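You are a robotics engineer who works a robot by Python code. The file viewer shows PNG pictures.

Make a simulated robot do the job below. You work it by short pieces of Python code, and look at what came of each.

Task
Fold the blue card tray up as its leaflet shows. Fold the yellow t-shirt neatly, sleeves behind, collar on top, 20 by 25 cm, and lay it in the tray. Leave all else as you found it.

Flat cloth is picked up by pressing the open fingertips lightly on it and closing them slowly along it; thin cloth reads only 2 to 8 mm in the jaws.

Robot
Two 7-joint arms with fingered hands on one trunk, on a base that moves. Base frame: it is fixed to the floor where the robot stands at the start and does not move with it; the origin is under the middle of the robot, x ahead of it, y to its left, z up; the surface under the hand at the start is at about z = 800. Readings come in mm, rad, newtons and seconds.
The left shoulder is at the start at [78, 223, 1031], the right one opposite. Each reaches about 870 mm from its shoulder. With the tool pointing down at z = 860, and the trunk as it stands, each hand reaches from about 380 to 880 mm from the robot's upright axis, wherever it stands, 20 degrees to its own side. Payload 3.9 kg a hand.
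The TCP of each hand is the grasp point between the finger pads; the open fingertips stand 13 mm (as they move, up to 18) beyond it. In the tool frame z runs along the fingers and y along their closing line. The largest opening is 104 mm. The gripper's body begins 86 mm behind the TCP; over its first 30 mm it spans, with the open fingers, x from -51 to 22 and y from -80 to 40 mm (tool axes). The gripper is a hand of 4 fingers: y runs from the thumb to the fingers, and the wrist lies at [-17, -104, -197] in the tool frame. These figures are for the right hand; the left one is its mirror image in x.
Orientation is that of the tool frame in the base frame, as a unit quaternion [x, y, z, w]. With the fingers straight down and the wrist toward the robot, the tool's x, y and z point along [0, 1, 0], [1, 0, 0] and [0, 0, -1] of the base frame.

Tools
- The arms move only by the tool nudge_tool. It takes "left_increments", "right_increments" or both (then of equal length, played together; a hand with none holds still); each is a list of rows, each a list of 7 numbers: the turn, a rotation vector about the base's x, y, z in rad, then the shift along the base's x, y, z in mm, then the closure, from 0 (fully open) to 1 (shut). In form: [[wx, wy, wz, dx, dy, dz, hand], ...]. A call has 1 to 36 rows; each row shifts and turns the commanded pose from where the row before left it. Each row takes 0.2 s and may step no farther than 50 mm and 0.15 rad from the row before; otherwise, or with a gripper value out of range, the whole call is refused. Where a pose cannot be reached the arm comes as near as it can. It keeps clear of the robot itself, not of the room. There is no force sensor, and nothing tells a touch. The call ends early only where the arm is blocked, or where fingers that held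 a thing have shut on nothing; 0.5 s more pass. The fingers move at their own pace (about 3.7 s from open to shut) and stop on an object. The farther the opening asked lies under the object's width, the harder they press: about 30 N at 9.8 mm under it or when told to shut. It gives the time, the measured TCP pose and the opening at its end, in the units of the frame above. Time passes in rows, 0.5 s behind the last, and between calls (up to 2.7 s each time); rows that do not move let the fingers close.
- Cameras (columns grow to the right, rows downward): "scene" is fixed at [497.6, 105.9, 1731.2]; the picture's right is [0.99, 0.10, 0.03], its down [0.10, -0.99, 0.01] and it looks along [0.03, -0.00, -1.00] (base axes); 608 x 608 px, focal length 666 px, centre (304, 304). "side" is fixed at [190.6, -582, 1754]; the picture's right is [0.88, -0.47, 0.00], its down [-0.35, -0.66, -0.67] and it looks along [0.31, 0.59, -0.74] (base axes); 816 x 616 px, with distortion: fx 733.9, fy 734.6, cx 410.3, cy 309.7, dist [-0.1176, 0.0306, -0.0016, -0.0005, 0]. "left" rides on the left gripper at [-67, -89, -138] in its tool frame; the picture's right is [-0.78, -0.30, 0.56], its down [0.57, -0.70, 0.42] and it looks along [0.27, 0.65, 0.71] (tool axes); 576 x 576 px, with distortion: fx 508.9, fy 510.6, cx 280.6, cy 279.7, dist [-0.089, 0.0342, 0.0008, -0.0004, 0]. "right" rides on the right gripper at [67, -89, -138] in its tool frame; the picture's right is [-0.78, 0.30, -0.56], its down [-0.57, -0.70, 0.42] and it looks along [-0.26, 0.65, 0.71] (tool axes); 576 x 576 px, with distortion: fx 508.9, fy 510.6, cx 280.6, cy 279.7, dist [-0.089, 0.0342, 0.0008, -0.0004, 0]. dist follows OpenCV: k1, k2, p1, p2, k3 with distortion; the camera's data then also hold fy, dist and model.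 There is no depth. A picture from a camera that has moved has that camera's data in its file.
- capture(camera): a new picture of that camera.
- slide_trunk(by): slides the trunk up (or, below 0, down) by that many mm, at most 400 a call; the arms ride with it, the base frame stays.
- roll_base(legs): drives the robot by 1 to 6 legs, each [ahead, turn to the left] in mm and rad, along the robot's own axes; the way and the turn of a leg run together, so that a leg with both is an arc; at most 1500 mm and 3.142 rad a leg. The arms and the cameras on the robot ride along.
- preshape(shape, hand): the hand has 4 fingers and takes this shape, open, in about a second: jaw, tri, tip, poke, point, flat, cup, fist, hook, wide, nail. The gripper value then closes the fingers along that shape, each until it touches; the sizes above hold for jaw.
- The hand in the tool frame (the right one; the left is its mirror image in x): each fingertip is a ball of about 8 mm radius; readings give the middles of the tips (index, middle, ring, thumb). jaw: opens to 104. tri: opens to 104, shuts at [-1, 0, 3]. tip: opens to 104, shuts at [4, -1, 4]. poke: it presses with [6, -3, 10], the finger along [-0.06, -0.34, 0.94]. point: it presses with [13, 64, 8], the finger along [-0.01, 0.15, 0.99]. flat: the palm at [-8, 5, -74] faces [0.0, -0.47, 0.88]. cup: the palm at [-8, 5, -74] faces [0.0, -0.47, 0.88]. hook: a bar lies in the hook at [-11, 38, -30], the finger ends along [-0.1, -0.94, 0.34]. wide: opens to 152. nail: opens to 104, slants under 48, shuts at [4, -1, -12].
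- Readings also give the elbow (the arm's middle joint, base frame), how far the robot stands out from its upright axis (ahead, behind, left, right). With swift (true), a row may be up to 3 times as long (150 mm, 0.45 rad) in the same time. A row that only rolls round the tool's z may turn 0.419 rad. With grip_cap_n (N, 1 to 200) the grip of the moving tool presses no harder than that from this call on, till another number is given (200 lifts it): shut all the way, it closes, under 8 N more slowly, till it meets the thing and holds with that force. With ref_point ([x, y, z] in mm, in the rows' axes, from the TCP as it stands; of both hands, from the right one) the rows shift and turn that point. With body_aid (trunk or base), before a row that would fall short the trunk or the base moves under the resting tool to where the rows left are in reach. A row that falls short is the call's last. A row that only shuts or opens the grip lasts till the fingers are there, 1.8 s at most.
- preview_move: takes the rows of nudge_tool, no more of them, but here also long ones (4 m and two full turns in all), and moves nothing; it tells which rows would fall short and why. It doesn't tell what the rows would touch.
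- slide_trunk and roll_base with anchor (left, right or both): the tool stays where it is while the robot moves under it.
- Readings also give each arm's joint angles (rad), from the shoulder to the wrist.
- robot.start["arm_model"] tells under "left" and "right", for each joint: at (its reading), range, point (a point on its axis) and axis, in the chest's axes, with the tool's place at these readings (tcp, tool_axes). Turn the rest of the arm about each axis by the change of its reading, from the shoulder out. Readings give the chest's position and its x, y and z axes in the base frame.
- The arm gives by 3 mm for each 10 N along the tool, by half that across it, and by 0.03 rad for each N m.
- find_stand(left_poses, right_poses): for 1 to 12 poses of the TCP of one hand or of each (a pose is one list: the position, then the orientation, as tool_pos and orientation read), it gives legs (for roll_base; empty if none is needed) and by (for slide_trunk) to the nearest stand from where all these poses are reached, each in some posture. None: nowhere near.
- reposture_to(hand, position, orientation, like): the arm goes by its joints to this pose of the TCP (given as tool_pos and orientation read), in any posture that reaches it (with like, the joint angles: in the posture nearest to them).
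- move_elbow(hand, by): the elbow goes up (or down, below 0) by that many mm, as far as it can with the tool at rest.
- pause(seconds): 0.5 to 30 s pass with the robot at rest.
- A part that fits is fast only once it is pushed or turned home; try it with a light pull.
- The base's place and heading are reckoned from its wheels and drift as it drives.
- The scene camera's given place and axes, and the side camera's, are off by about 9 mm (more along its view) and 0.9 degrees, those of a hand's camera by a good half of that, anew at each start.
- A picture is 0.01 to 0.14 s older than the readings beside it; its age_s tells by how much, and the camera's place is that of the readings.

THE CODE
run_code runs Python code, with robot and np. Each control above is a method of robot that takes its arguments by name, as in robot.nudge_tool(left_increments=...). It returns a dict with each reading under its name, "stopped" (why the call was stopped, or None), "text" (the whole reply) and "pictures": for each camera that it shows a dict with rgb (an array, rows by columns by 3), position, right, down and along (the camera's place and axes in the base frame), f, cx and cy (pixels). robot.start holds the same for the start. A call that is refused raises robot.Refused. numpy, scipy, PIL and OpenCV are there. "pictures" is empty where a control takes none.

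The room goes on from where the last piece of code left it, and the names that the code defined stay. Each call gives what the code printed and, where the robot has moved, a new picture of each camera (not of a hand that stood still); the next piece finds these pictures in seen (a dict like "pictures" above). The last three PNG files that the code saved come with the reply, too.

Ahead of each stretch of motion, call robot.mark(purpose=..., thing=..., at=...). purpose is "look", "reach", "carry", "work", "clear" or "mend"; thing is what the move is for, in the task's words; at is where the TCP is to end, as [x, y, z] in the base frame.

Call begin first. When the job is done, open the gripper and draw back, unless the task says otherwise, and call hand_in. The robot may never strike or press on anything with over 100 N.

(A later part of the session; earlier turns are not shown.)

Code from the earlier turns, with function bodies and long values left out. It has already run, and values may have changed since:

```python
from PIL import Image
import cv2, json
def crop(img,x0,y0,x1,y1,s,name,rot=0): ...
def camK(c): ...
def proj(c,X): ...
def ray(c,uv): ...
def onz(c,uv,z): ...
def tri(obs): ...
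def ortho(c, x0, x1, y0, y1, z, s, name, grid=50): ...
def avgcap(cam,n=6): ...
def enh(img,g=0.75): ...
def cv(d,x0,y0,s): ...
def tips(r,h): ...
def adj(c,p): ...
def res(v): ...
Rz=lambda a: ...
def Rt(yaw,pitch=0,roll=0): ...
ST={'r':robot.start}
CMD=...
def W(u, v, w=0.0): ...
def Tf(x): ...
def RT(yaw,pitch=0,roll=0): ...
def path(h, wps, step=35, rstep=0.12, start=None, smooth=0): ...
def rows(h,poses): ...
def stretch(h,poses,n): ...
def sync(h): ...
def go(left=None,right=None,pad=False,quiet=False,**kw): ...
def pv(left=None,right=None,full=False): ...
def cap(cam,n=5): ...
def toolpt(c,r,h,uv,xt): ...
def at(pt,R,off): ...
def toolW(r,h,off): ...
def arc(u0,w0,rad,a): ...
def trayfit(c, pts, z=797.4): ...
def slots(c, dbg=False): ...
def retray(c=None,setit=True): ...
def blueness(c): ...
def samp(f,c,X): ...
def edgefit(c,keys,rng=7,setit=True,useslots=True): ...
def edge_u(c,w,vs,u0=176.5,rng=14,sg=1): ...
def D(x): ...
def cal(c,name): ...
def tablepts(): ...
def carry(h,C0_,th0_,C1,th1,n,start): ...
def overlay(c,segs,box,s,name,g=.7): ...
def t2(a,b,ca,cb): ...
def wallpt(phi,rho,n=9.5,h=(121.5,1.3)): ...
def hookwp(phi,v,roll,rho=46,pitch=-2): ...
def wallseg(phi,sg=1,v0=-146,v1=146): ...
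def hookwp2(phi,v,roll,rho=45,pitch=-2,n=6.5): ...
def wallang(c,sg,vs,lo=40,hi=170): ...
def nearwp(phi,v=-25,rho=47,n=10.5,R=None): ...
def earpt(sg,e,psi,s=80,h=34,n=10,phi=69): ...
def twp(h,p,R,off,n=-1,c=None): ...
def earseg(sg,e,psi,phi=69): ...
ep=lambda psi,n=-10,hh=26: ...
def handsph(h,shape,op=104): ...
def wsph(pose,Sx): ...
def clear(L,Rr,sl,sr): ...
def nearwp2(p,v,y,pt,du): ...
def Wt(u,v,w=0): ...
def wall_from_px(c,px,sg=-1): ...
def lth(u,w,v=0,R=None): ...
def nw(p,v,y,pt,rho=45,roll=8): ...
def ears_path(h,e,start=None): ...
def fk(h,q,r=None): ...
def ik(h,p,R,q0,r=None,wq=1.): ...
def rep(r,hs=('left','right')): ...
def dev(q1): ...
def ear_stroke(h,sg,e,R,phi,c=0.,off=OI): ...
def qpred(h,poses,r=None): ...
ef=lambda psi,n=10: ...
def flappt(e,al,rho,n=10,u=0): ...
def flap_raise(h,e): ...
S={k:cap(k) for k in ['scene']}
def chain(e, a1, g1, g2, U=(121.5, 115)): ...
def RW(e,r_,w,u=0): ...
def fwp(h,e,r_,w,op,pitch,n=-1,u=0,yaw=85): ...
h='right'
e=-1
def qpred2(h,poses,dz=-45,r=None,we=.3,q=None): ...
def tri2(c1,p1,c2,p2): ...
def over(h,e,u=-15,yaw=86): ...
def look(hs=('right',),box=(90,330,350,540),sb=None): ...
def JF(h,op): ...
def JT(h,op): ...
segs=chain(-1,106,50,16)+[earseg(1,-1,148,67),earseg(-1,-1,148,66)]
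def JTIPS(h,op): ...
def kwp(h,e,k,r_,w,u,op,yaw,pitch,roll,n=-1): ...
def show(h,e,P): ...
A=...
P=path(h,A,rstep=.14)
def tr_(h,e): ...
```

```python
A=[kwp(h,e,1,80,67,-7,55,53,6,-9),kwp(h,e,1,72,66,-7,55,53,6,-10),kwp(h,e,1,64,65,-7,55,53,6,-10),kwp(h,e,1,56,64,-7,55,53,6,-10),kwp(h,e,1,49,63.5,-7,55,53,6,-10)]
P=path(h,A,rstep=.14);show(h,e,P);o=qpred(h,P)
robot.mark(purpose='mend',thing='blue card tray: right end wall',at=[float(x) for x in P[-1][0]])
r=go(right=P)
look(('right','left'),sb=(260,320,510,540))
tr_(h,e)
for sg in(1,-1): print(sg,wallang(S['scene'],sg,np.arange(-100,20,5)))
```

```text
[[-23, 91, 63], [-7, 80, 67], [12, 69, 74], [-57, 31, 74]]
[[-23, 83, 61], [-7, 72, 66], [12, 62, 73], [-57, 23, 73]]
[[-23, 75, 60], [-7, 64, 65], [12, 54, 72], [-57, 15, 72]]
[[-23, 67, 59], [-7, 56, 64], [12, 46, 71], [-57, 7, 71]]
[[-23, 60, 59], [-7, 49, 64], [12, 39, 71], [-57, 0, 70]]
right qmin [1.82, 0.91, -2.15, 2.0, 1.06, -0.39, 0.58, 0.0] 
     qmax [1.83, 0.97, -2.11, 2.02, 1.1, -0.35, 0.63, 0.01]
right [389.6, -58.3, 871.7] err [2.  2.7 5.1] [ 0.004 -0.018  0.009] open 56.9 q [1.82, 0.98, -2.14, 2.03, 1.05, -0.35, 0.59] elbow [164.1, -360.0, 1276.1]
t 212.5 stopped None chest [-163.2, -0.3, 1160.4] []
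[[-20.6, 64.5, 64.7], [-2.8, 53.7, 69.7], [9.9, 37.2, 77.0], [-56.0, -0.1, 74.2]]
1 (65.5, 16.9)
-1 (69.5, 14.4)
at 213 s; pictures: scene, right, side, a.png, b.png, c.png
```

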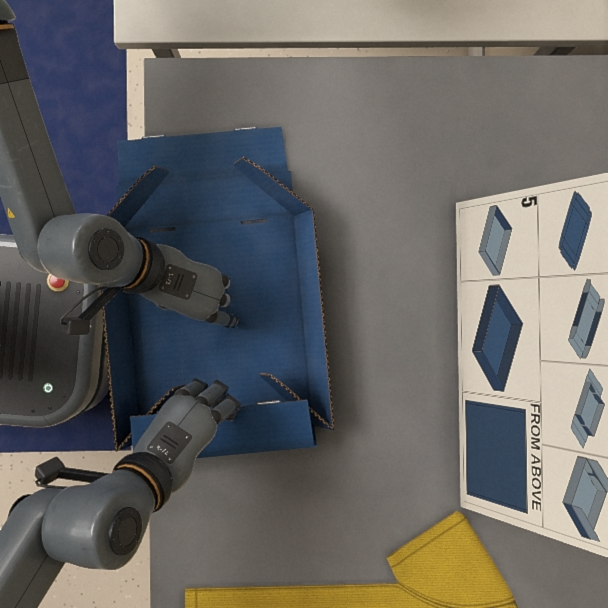

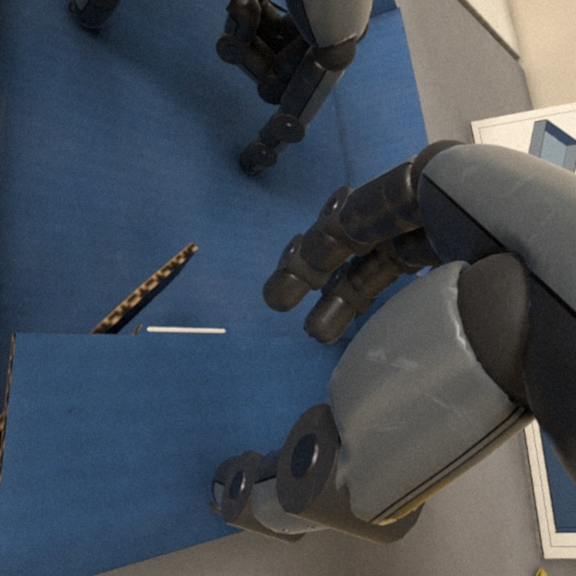

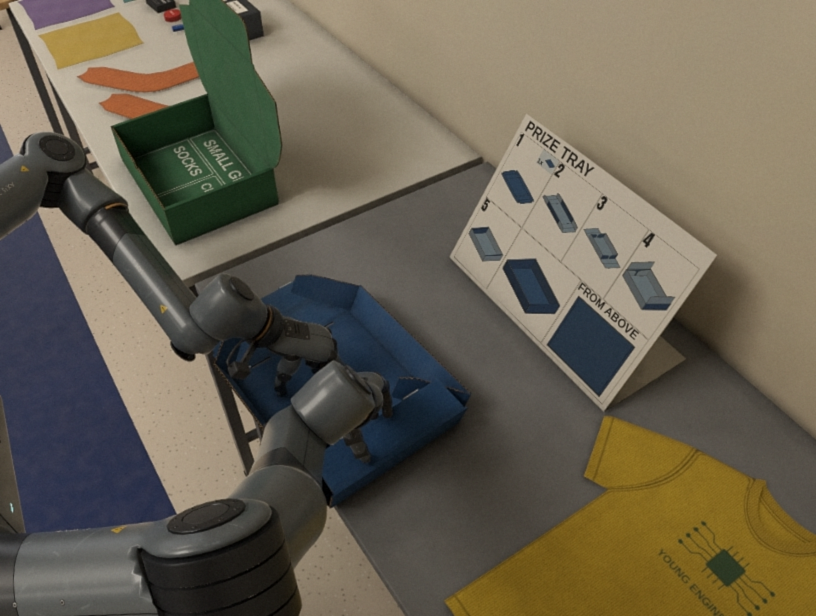

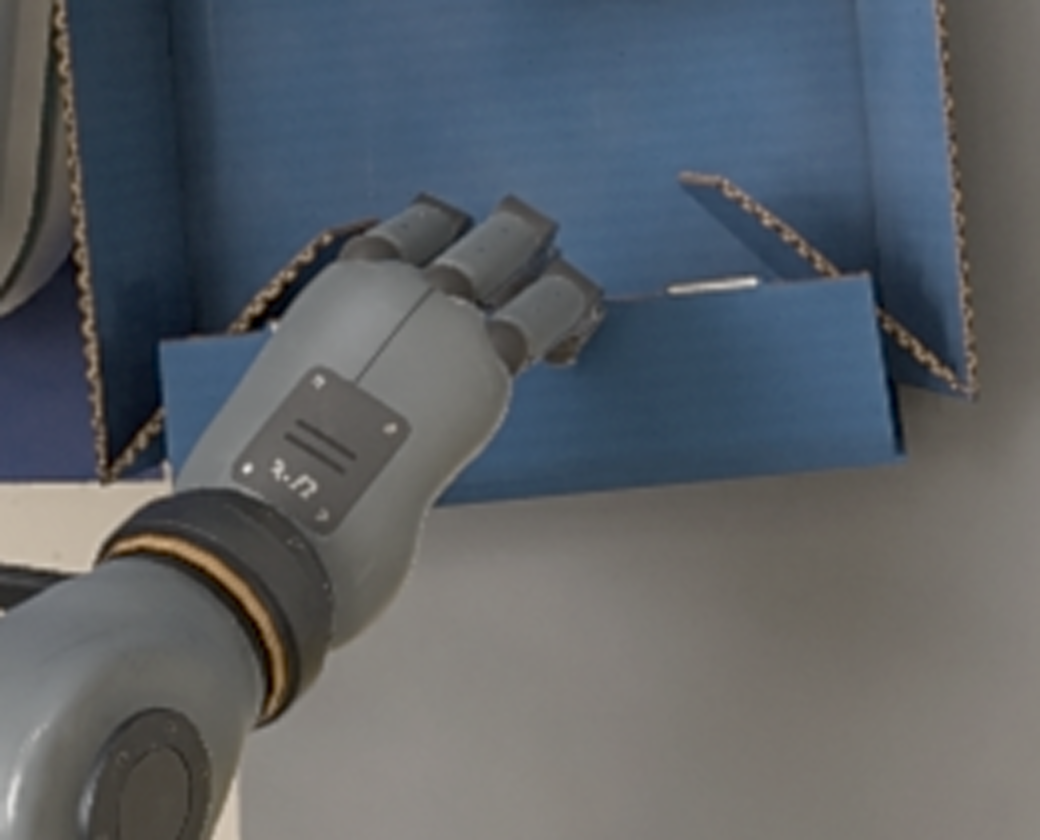

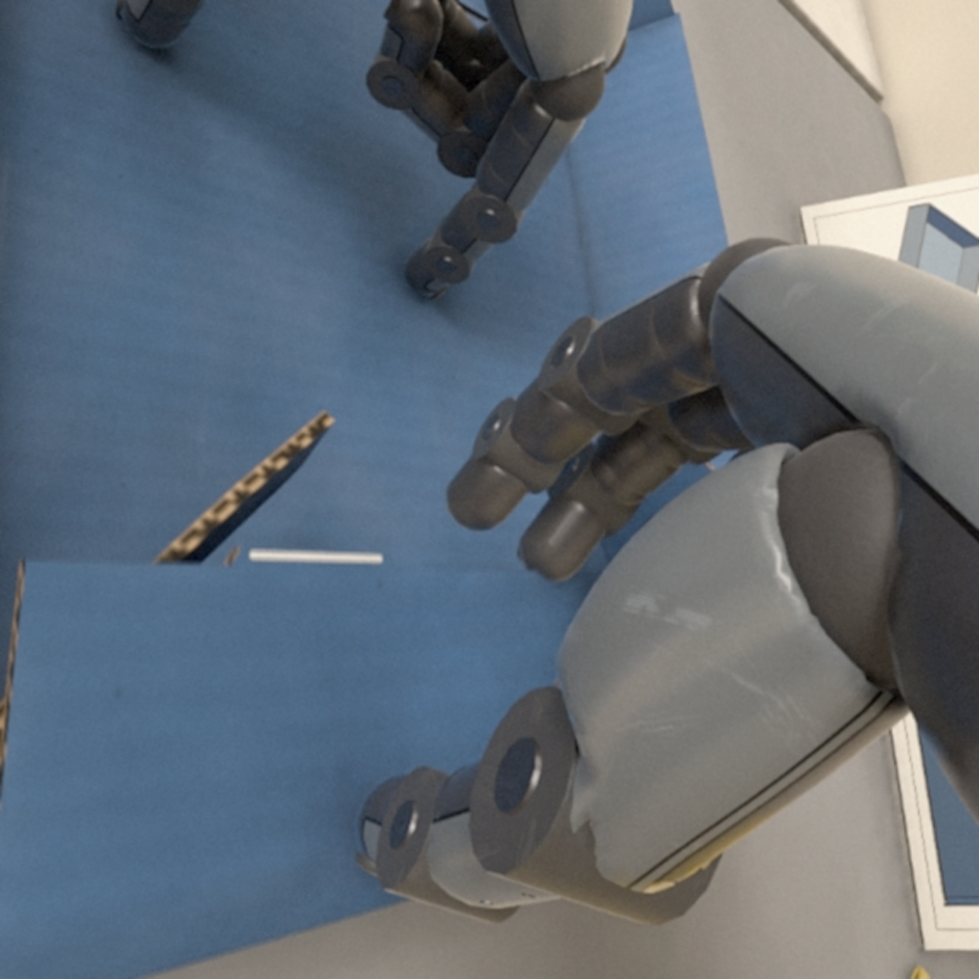

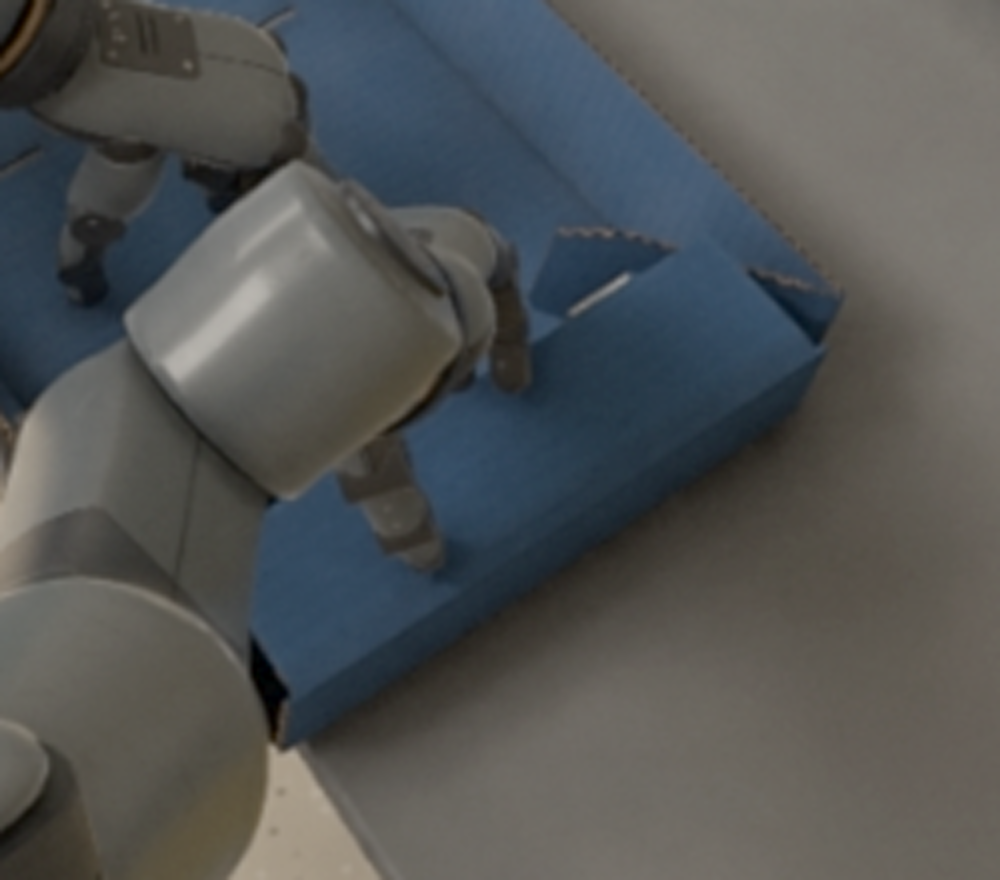

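```python
for a,b in[((90+160/4,330+341/4),(23/1.7,561/1.7)),((90+380/4,330+219/4),(330/1.7,414/1.7))]:
    X,g=tri([(S['scene'],a),(S['right'],b)]);q=Tf(X);print(q.round(1),g,'r',round(q[1]+149.5,1))
for a,b in[((90+869/4,330+272/4),(260+705/4,320+232/4)),((90+905/4,330+457/4),(260+824/4,320+345/4)),((90+682/4,330+176/4),(260+558/4,320+231/4))]:
    X,g=tri([(S['scene'],a),(S['side'],b)]);q=Tf(X);print(q.round(1),g,'r',round(q[1]+149.5,1))
edgefit(S['scene'],['L'],setit=False)
segs=chain(-1,80,70,30)+[earseg(1,-1,135,65.5),earseg(-1,-1,135,69.5)]
overlay(S['scene'],segs,(100,350,350,470),5,'a.png')
overlay(S['side'],segs,(320,360,490,520),6,'b.png')
crop(enh(S['right']['rgb'],.6),240,260,400,380,6,'c.png')
```

```text
[-115.3  -99.5   64.3] [0.2, 0.2] r 50.0
[-46.2 -65.8  49.1] [3.4, 3.4] r 83.7
[113.1 -99.   67. ] [0.3, 0.3] r 50.5
[ 119.4 -161.4   57.4] [0.5, 0.5] r -11.9
[ 61.4 -65.2  74.3] [6.2, 6.2] r 84.3
tray [402.8  65.2 797.4] 10.05 d [0.1 0.3] 0.13 {np.str_('s'): (20, 0.5), np.str_('L'): (27, -0.2)}
at 213 s; pictures: a.png, b.png, c.png
```

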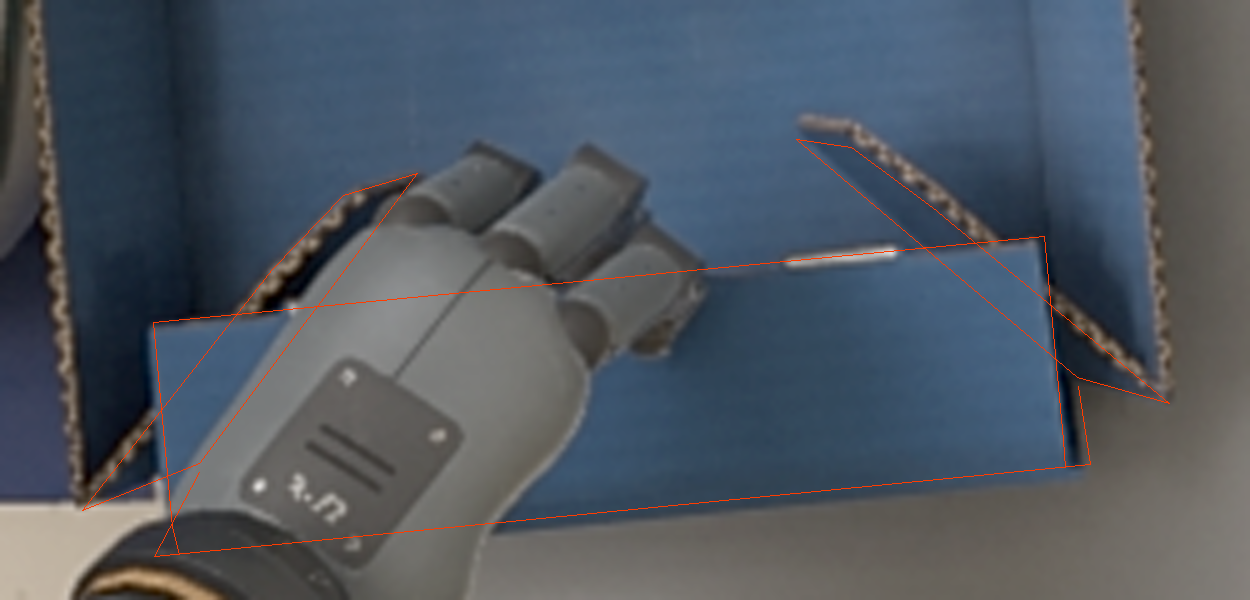

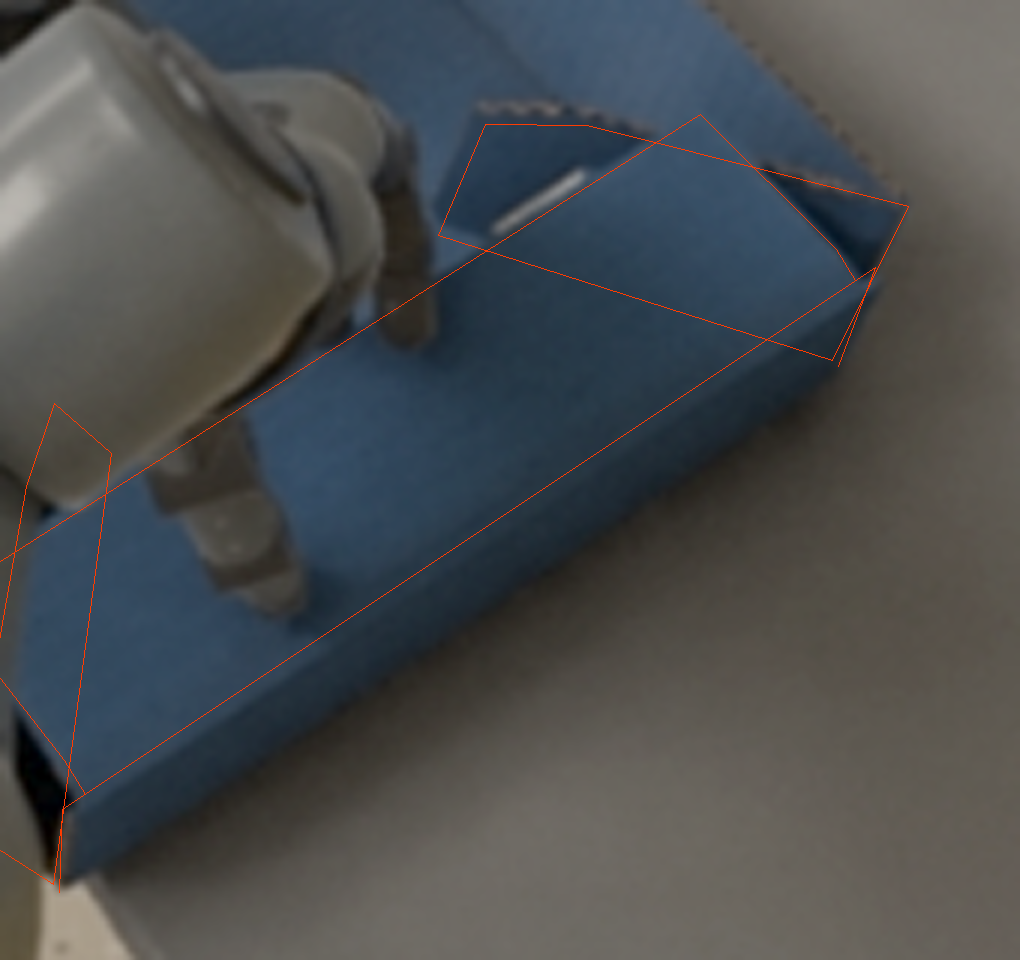

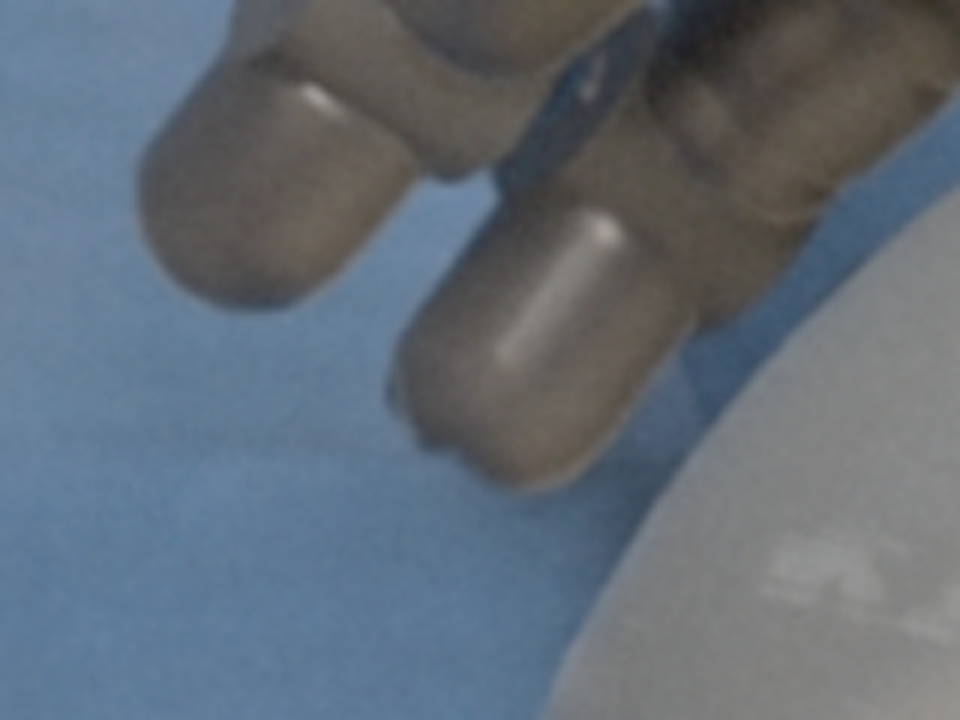

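```python
A=[kwp(h,e,1,50,73,-7,55,53,6,-10),kwp(h,e,1,49,82,-7,55,53,6,-10),kwp(h,e,1,48,89,-7,55,53,6,-10)]
P=path(h,A,rstep=.14)
robot.mark(purpose='mend',thing='blue card tray: right ears',at=[float(x) for x in P[-1][0]])
r=go(right=P)
look(('right','left'),sb=(260,320,510,540))
tr_(h,e)
for sg in(1,-1): print(sg,wallang(S['scene'],sg,np.arange(-100,20,5)))
```

```text
right [387.0, -63.0, 892.7] err [-0.7 -1.   0.6] [-0.    -0.001  0.003] open 54.7 q [1.94, 0.99, -2.2, 2.06, 1.2, -0.33, 0.52] elbow [156.1, -354.0, 1301.9]
t 214.0 stopped None chest [-162.6, -0.9, 1160.6] []
[[-24.0, 60.2, 85.4], [-7.3, 47.3, 89.5], [10.7, 35.8, 96.3], [-59.5, -4.2, 95.6]]
1 (66.5, 17.5)
-1 (71.5, 15.0)
at 215 s; pictures: scene, right, side, a.png, b.png, c.png
```

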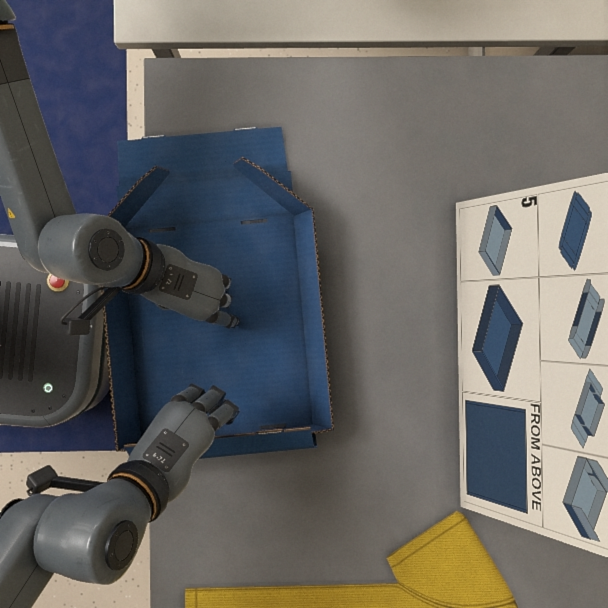

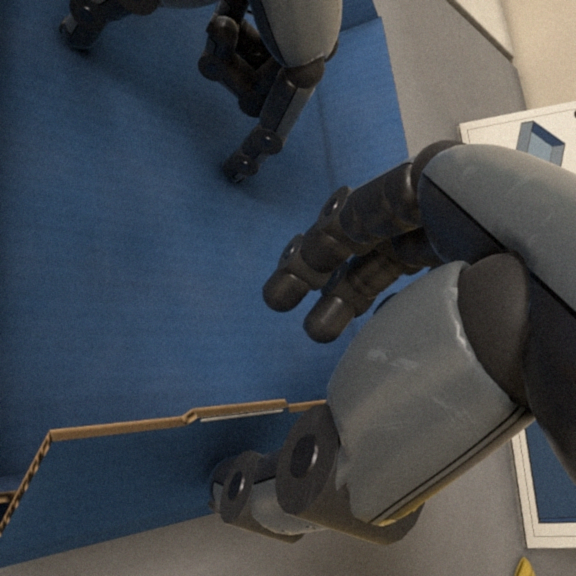

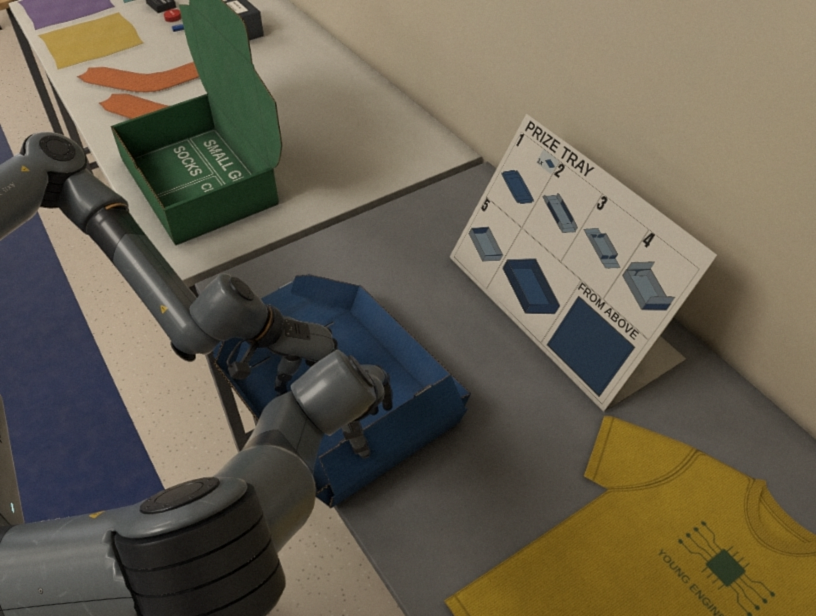

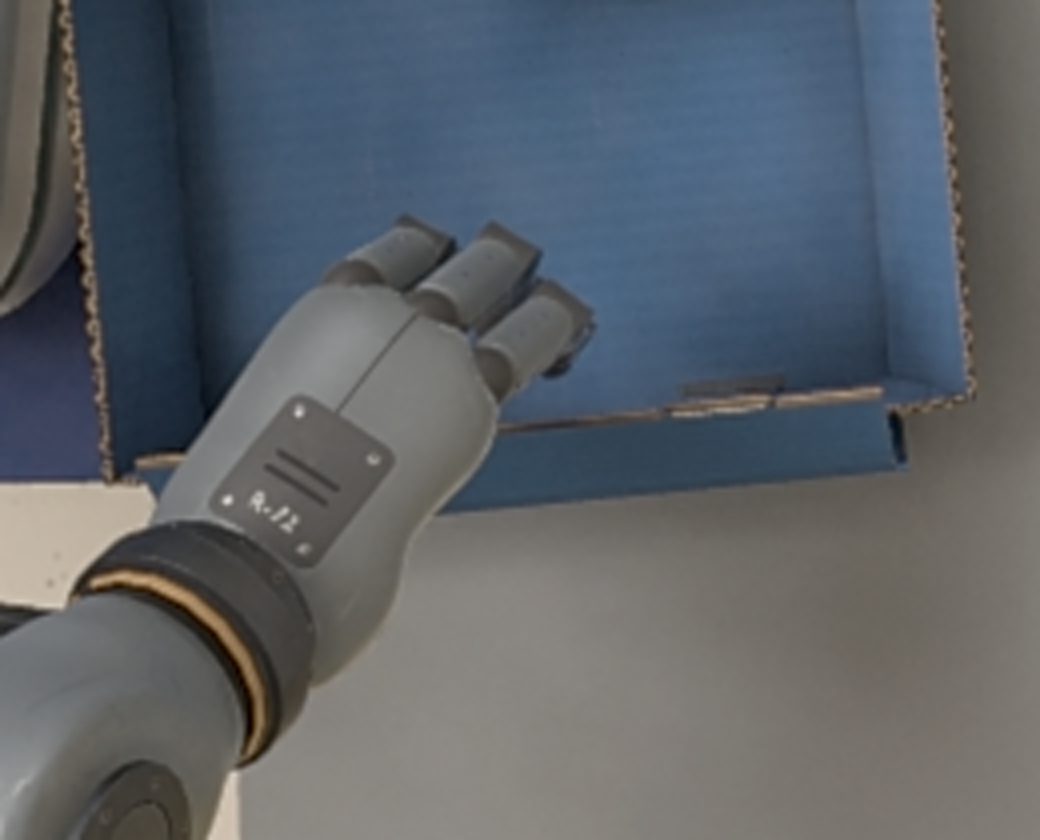

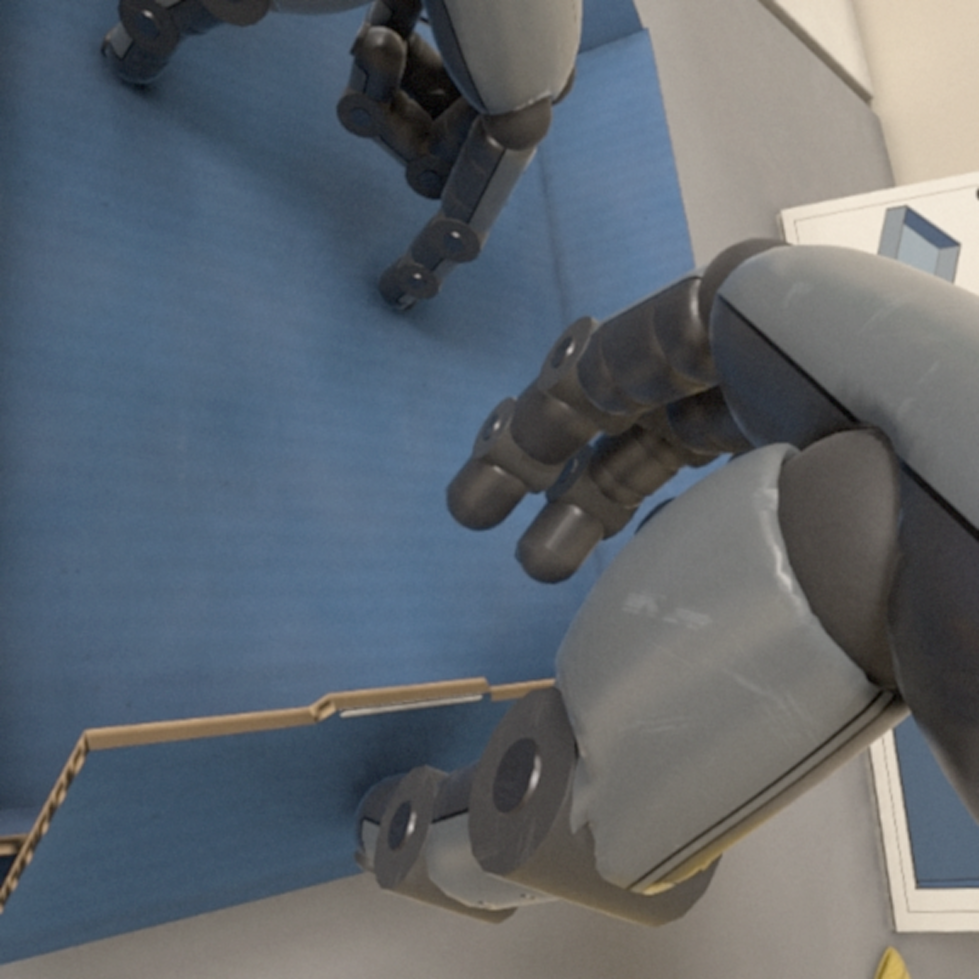

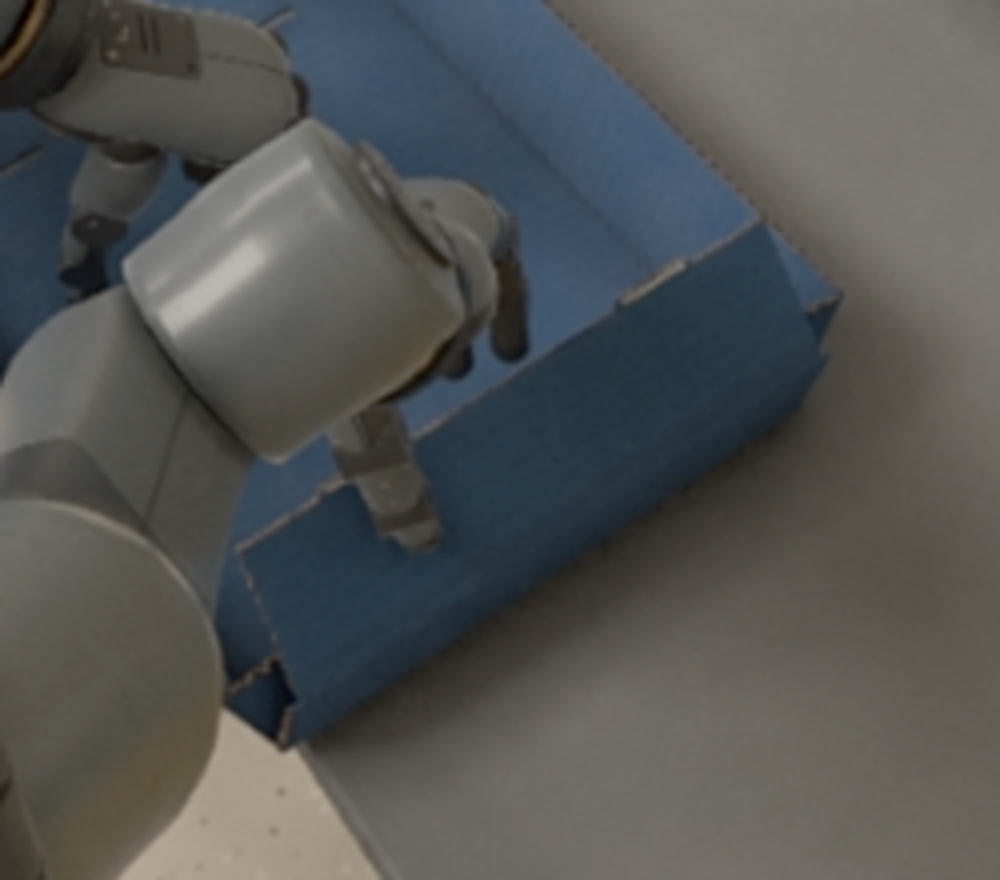

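```python
def simear(a1,mu,kw=.008,db=.03,phi0=66.5,Mear=.11,dbg=False):
    # quasi-static ear + long wall under the inner wall, which is swung down with the outer wall at a1
    phi,psi=np.radians(phi0),np.radians(86.);pr=np.radians(phi0);er=np.radians(75.)
    S_=np.array([20,30,40,50,60,70,77,84,90,96,107.]);H_=np.where(S_<=84,54-6.5*S_/84,47.5-(S_-84)*9.5/23)
    def pts(phi,psi):
        u=121.5+H_*np.cos(phi)-S_*np.sin(psi)*np.sin(phi);w=1.3+H_*np.sin(phi)+S_*np.sin(psi)*np.cos(phi);r_=2.5-S_*np.cos(psi);return np.c_[u,r_,w]
    anc={};out=[]
    for g in np.arange(48,180-a1+8,.05):
        A=np.radians(a1);c1=np.array([-57.5*np.cos(A),1.3+57.5*np.sin(A)]);A2=A+np.radians(g*.7);c2=c1+9*np.array([-np.cos(A2),np.sin(A2)]);A3=A+np.radians(g)
        d=np.array([-np.cos(A3),np.sin(A3)]);n=np.array([d[1],-d[0]])
        for it in range(6):
            X=pts(phi,psi);Jp=(pts(phi+1e-5,psi)-X)/1e-5;Je=(pts(phi,psi+1e-5)-X)/1e-5
            q=X[:,1:]-c2;al=q@d;pen=1.5-q@n;tp=-kw*57.3*(phi-pr)*1e3;te=-Mear*1e3*min(1,(psi-er)/np.radians(76))
            for i in range(len(S_)):
                if pen[i]>0 and -9<al[i]<56 and X[i,0]<115 and pen[i]<5:
                    N=3*pen[i];loc=np.array([X[i,0],al[i]]);a_=anc.get(i,loc);f=3*(a_-loc);m=np.linalg.norm(f)
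                    if m>mu*N: f*=mu*N/m;a_=loc+f/3
                    anc[i]=a_;F=np.r_[f[0],N*n+f[1]*d];tp+=F@Jp[i];te+=F@Je[i]
                else: anc.pop(i,None)
            tp=np.sign(tp)*max(0,abs(tp)-db*1e3)
            phi+=tp/1.2e5;psi+=te/1.2e5
        out.append((g,np.degrees(phi),np.degrees(psi)))
    out=np.array(out)
    return out[::200].round(0) if dbg else out[-1,1:].round(0).astype(int).tolist()
for kw in(.008,.016):
  for a1 in(76,83,90):
    print(kw,a1,[simear(a1,mu,kw) for mu in(.15,.3,.5)])
```

```text
0.008 76 [[84, 95], [84, 101], [84, 102]]
0.008 83 [[82, 95], [83, 102], [83, 102]]
0.008 90 [[81, 96], [82, 103], [82, 104]]
0.016 76 [[84, 103], [85, 106], [84, 104]]
0.016 83 [[83, 104], [83, 106], [83, 104]]
0.016 90 [[82, 106], [82, 108], [82, 106]]
at 215 s; pictures: none, as the robot has not moved
```

```python
A=[kwp(h,e,1,38,112,-9,52,57,6,-8),kwp(h,e,1,15,127,-11,48,64,5,-6),kwp(h,e,1,-14,129,-13,44,71,4,-4),kwp(h,e,1,-36,122,-15,41,78,3,-2),kwp(h,e,1,-40,110,-15,41,84,2,0)]
B=[kwp(h,e,1,r_,w,-15,41,87,pt,0) for r_,w,pt in[(-25,107,2),(0,107,2),(20,100,2),(29,90,1),(33,79,0),(35,69,0),(36,61,0)]]
P=path(h,A+B,rstep=.14);show(h,e,P);o=qpred(h,P);print(o.round(2))
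print(clear([CMD['left']],P,'nail','jaw'))
```

```text
[[-26, 48, 108], [-9, 38, 112], [11, 29, 119], [-54, -12, 119]]
[[-29, 23, 124], [-11, 15, 127], [10, 8, 133], [-48, -36, 133]]
[[-32, -8, 126], [-13, -14, 129], [9, -19, 134], [-42, -66, 134]]
[[-34, -33, 120], [-15, -36, 122], [7, -38, 126], [-37, -88, 126]]
[[-35, -38, 109], [-15, -40, 110], [8, -40, 114], [-31, -94, 113]]
[[-35, -25, 106], [-15, -25, 107], [7, -24, 111], [-28, -80, 110]]
[[-35, 0, 106], [-15, 0, 107], [7, 1, 111], [-28, -55, 110]]
[[-35, 20, 99], [-15, 20, 100], [7, 21, 104], [-28, -35, 103]]
[[-35, 30, 89], [-15, 29, 90], [7, 30, 94], [-28, -26, 92]]
[[-35, 34, 78], [-15, 33, 79], [7, 34, 83], [-28, -22, 80]]
[[-35, 36, 68], [-15, 35, 69], [7, 36, 73], [-28, -20, 70]]
[[-35, 37, 60], [-15, 36, 61], [7, 37, 65], [-28, -19, 62]]
right qmin [1.47, 0.96, -2.08, 1.59, 1.59, -1.0, -1.17, 0.0] 
     qmax [1.92, 1.2, -1.58, 2.04, 2.33, -0.41, 0.1, 0.02]
[[ 1.92  1.06 -2.08  2.04  1.59 -0.41  0.1   0.02]
 [ 1.8   1.16 -1.88  1.97  1.91 -0.57 -0.37  0.01]
 [ 1.68  1.2  -1.73  1.86  2.12 -0.72 -0.72  0.01]
 [ 1.59  1.19 -1.64  1.73  2.26 -0.87 -0.98  0.01]
 [ 1.52  1.13 -1.59  1.61  2.33 -0.98 -1.14  0.  ]
 [ 1.52  1.09 -1.58  1.59  2.33 -1.   -1.17  0.  ]
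 [ 1.54  1.05 -1.59  1.61  2.31 -0.96 -1.11  0.  ]
 [ 1.55  1.02 -1.6   1.63  2.29 -0.92 -1.08  0.  ]
 [ 1.53  1.   -1.6   1.62  2.29 -0.9  -1.08  0.  ]
 [ 1.5   0.98 -1.6   1.61  2.3  -0.88 -1.1   0.  ]
 [ 1.49  0.97 -1.6   1.6   2.29 -0.86 -1.11  0.  ]
 [ 1.47  0.96 -1.61  1.59  2.29 -0.85 -1.11  0.  ]]
[107, 136, 166, 184, 189, 175, 152, 131, 120, 114, 110, 107]
at 215 s; pictures: none, as the robot has not moved
```

```python
robot.mark(purpose='work',thing='blue card tray: right inner wall',at=[float(x) for x in P[-1][0]])
r=go(right=P)
look(('right','left'),sb=(260,320,510,540))
tr_(h,e)
for sg in(1,-1): print(sg,wallang(S['scene'],sg,np.arange(-100,20,5)))
```

```text
right [400.1, -77.9, 869.6] err [-0.3  0.6  7.2] [ 0.01  -0.003 -0.003] open 40.5 q [1.5, 0.96, -1.63, 1.6, 2.33, -0.84, -1.13] elbow [173.0, -372.8, 1207.2]
t 217.4 stopped None chest [-163.5, -0.9, 1159.8] []
[[-35.3, 34.8, 69.4], [-15.1, 35.1, 68.2], [6.3, 36.8, 72.0], [-28.5, -19.9, 69.1]]
1 (88.5, 18.9)
-1 (86.5, 17.4)
at 218 s; pictures: scene, right, side, a.png, b.png, c.png
```

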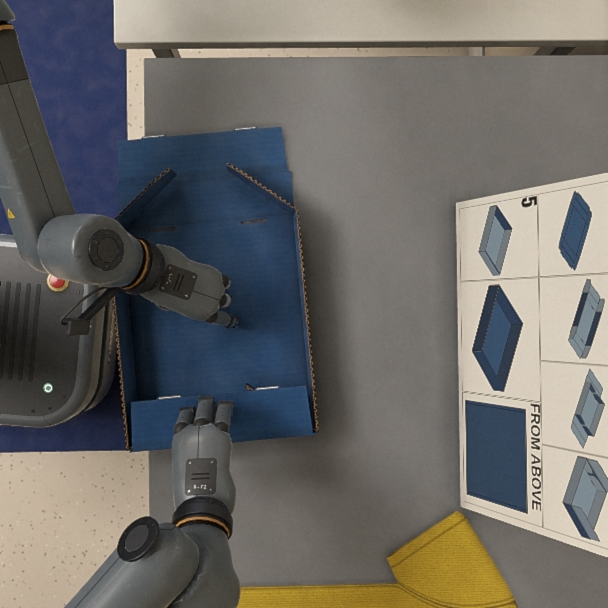

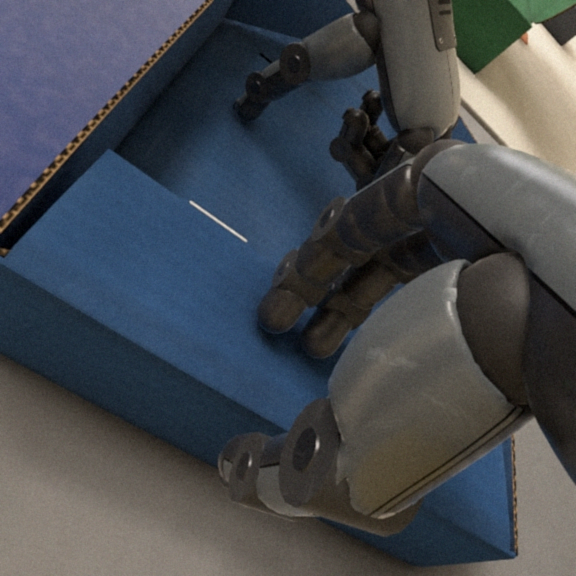

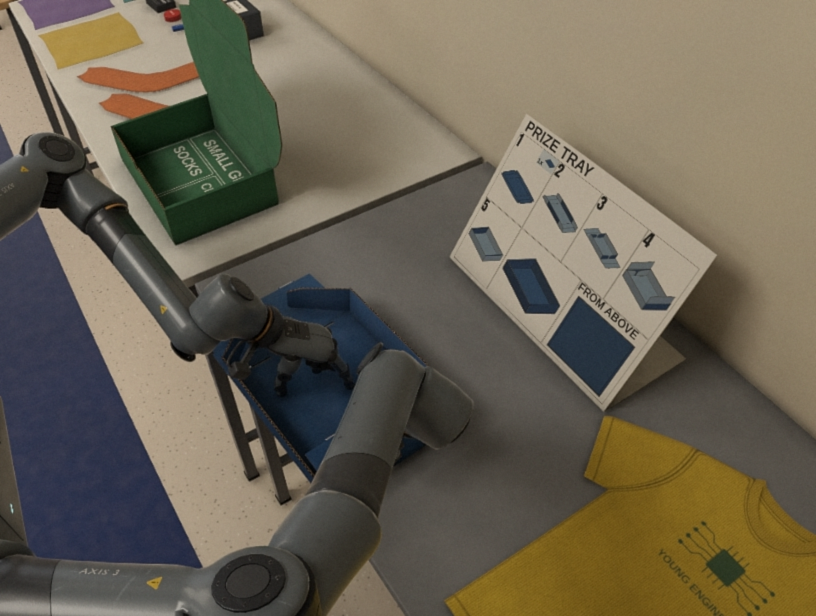

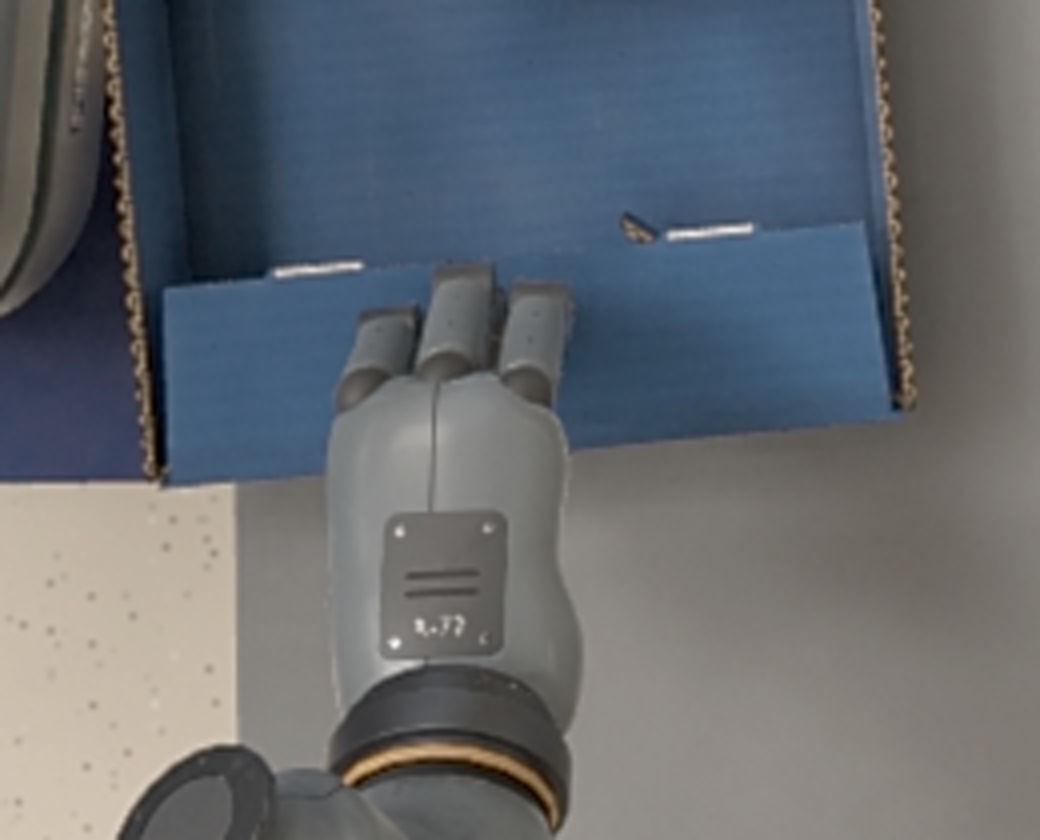

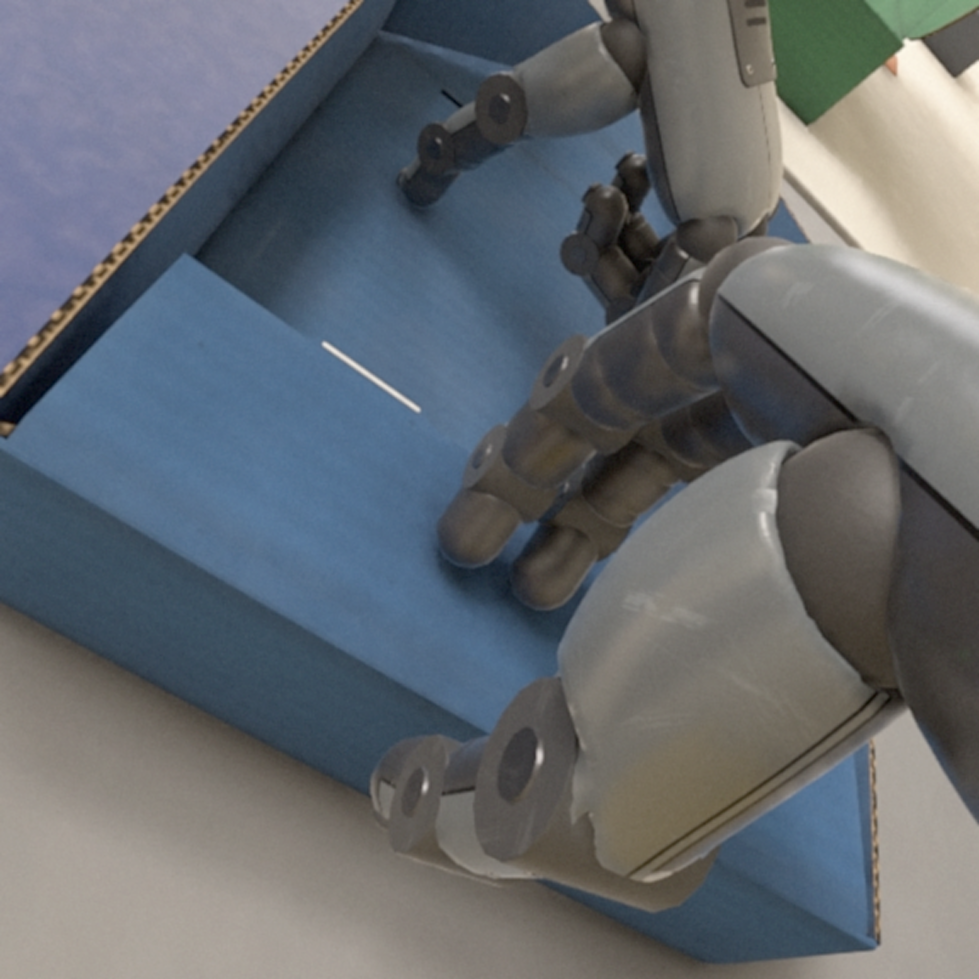

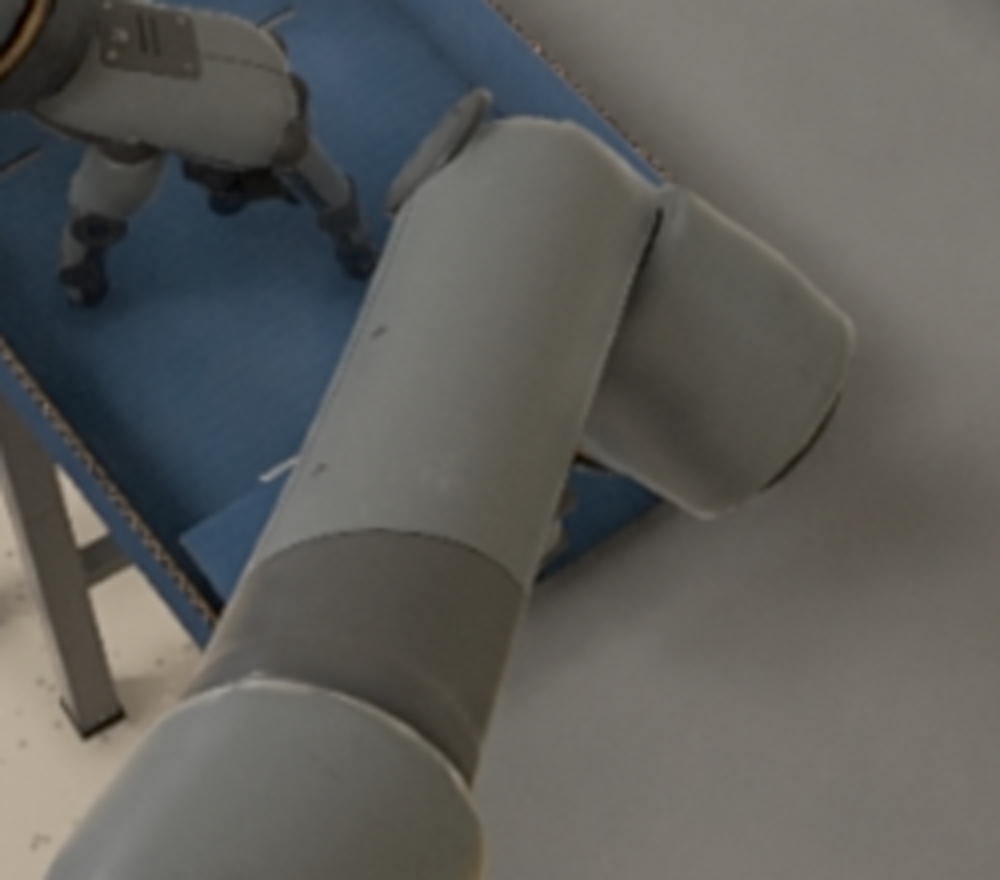

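```python
S['left']=cap('left',9)
segs=[earseg(1,-1,127,88),earseg(-1,-1,115,86.5)]
overlay(S['left'],segs,(100,0,576,200),2.5,'a.png',g=.45)
crop(enh(S['left']['rgb'],.45),100,0,576,200,2.5,'b.png')
overlay(S['scene'],segs+chain(-1,90,70,25),(100,350,350,470),5,'c.png')
for a,b in[((90+164/4,330+289/4),(187/1.7,254/1.7)),((90+163/4,330+487/4),(2/1.7,436/1.7))]:
    X,g=tri([(S['scene'],a),(S['right'],b)]);q=Tf(X);print(q.round(1),g,'r',round(q[1]+149.5,1))
```

```text
[-115.   -83.3   59.8] [1.2, 1.2] r 66.2
[-119.8 -146.    63.5] [0.8, 0.8] r 3.5
at 220 s; pictures: a.png, b.png, c.png
```

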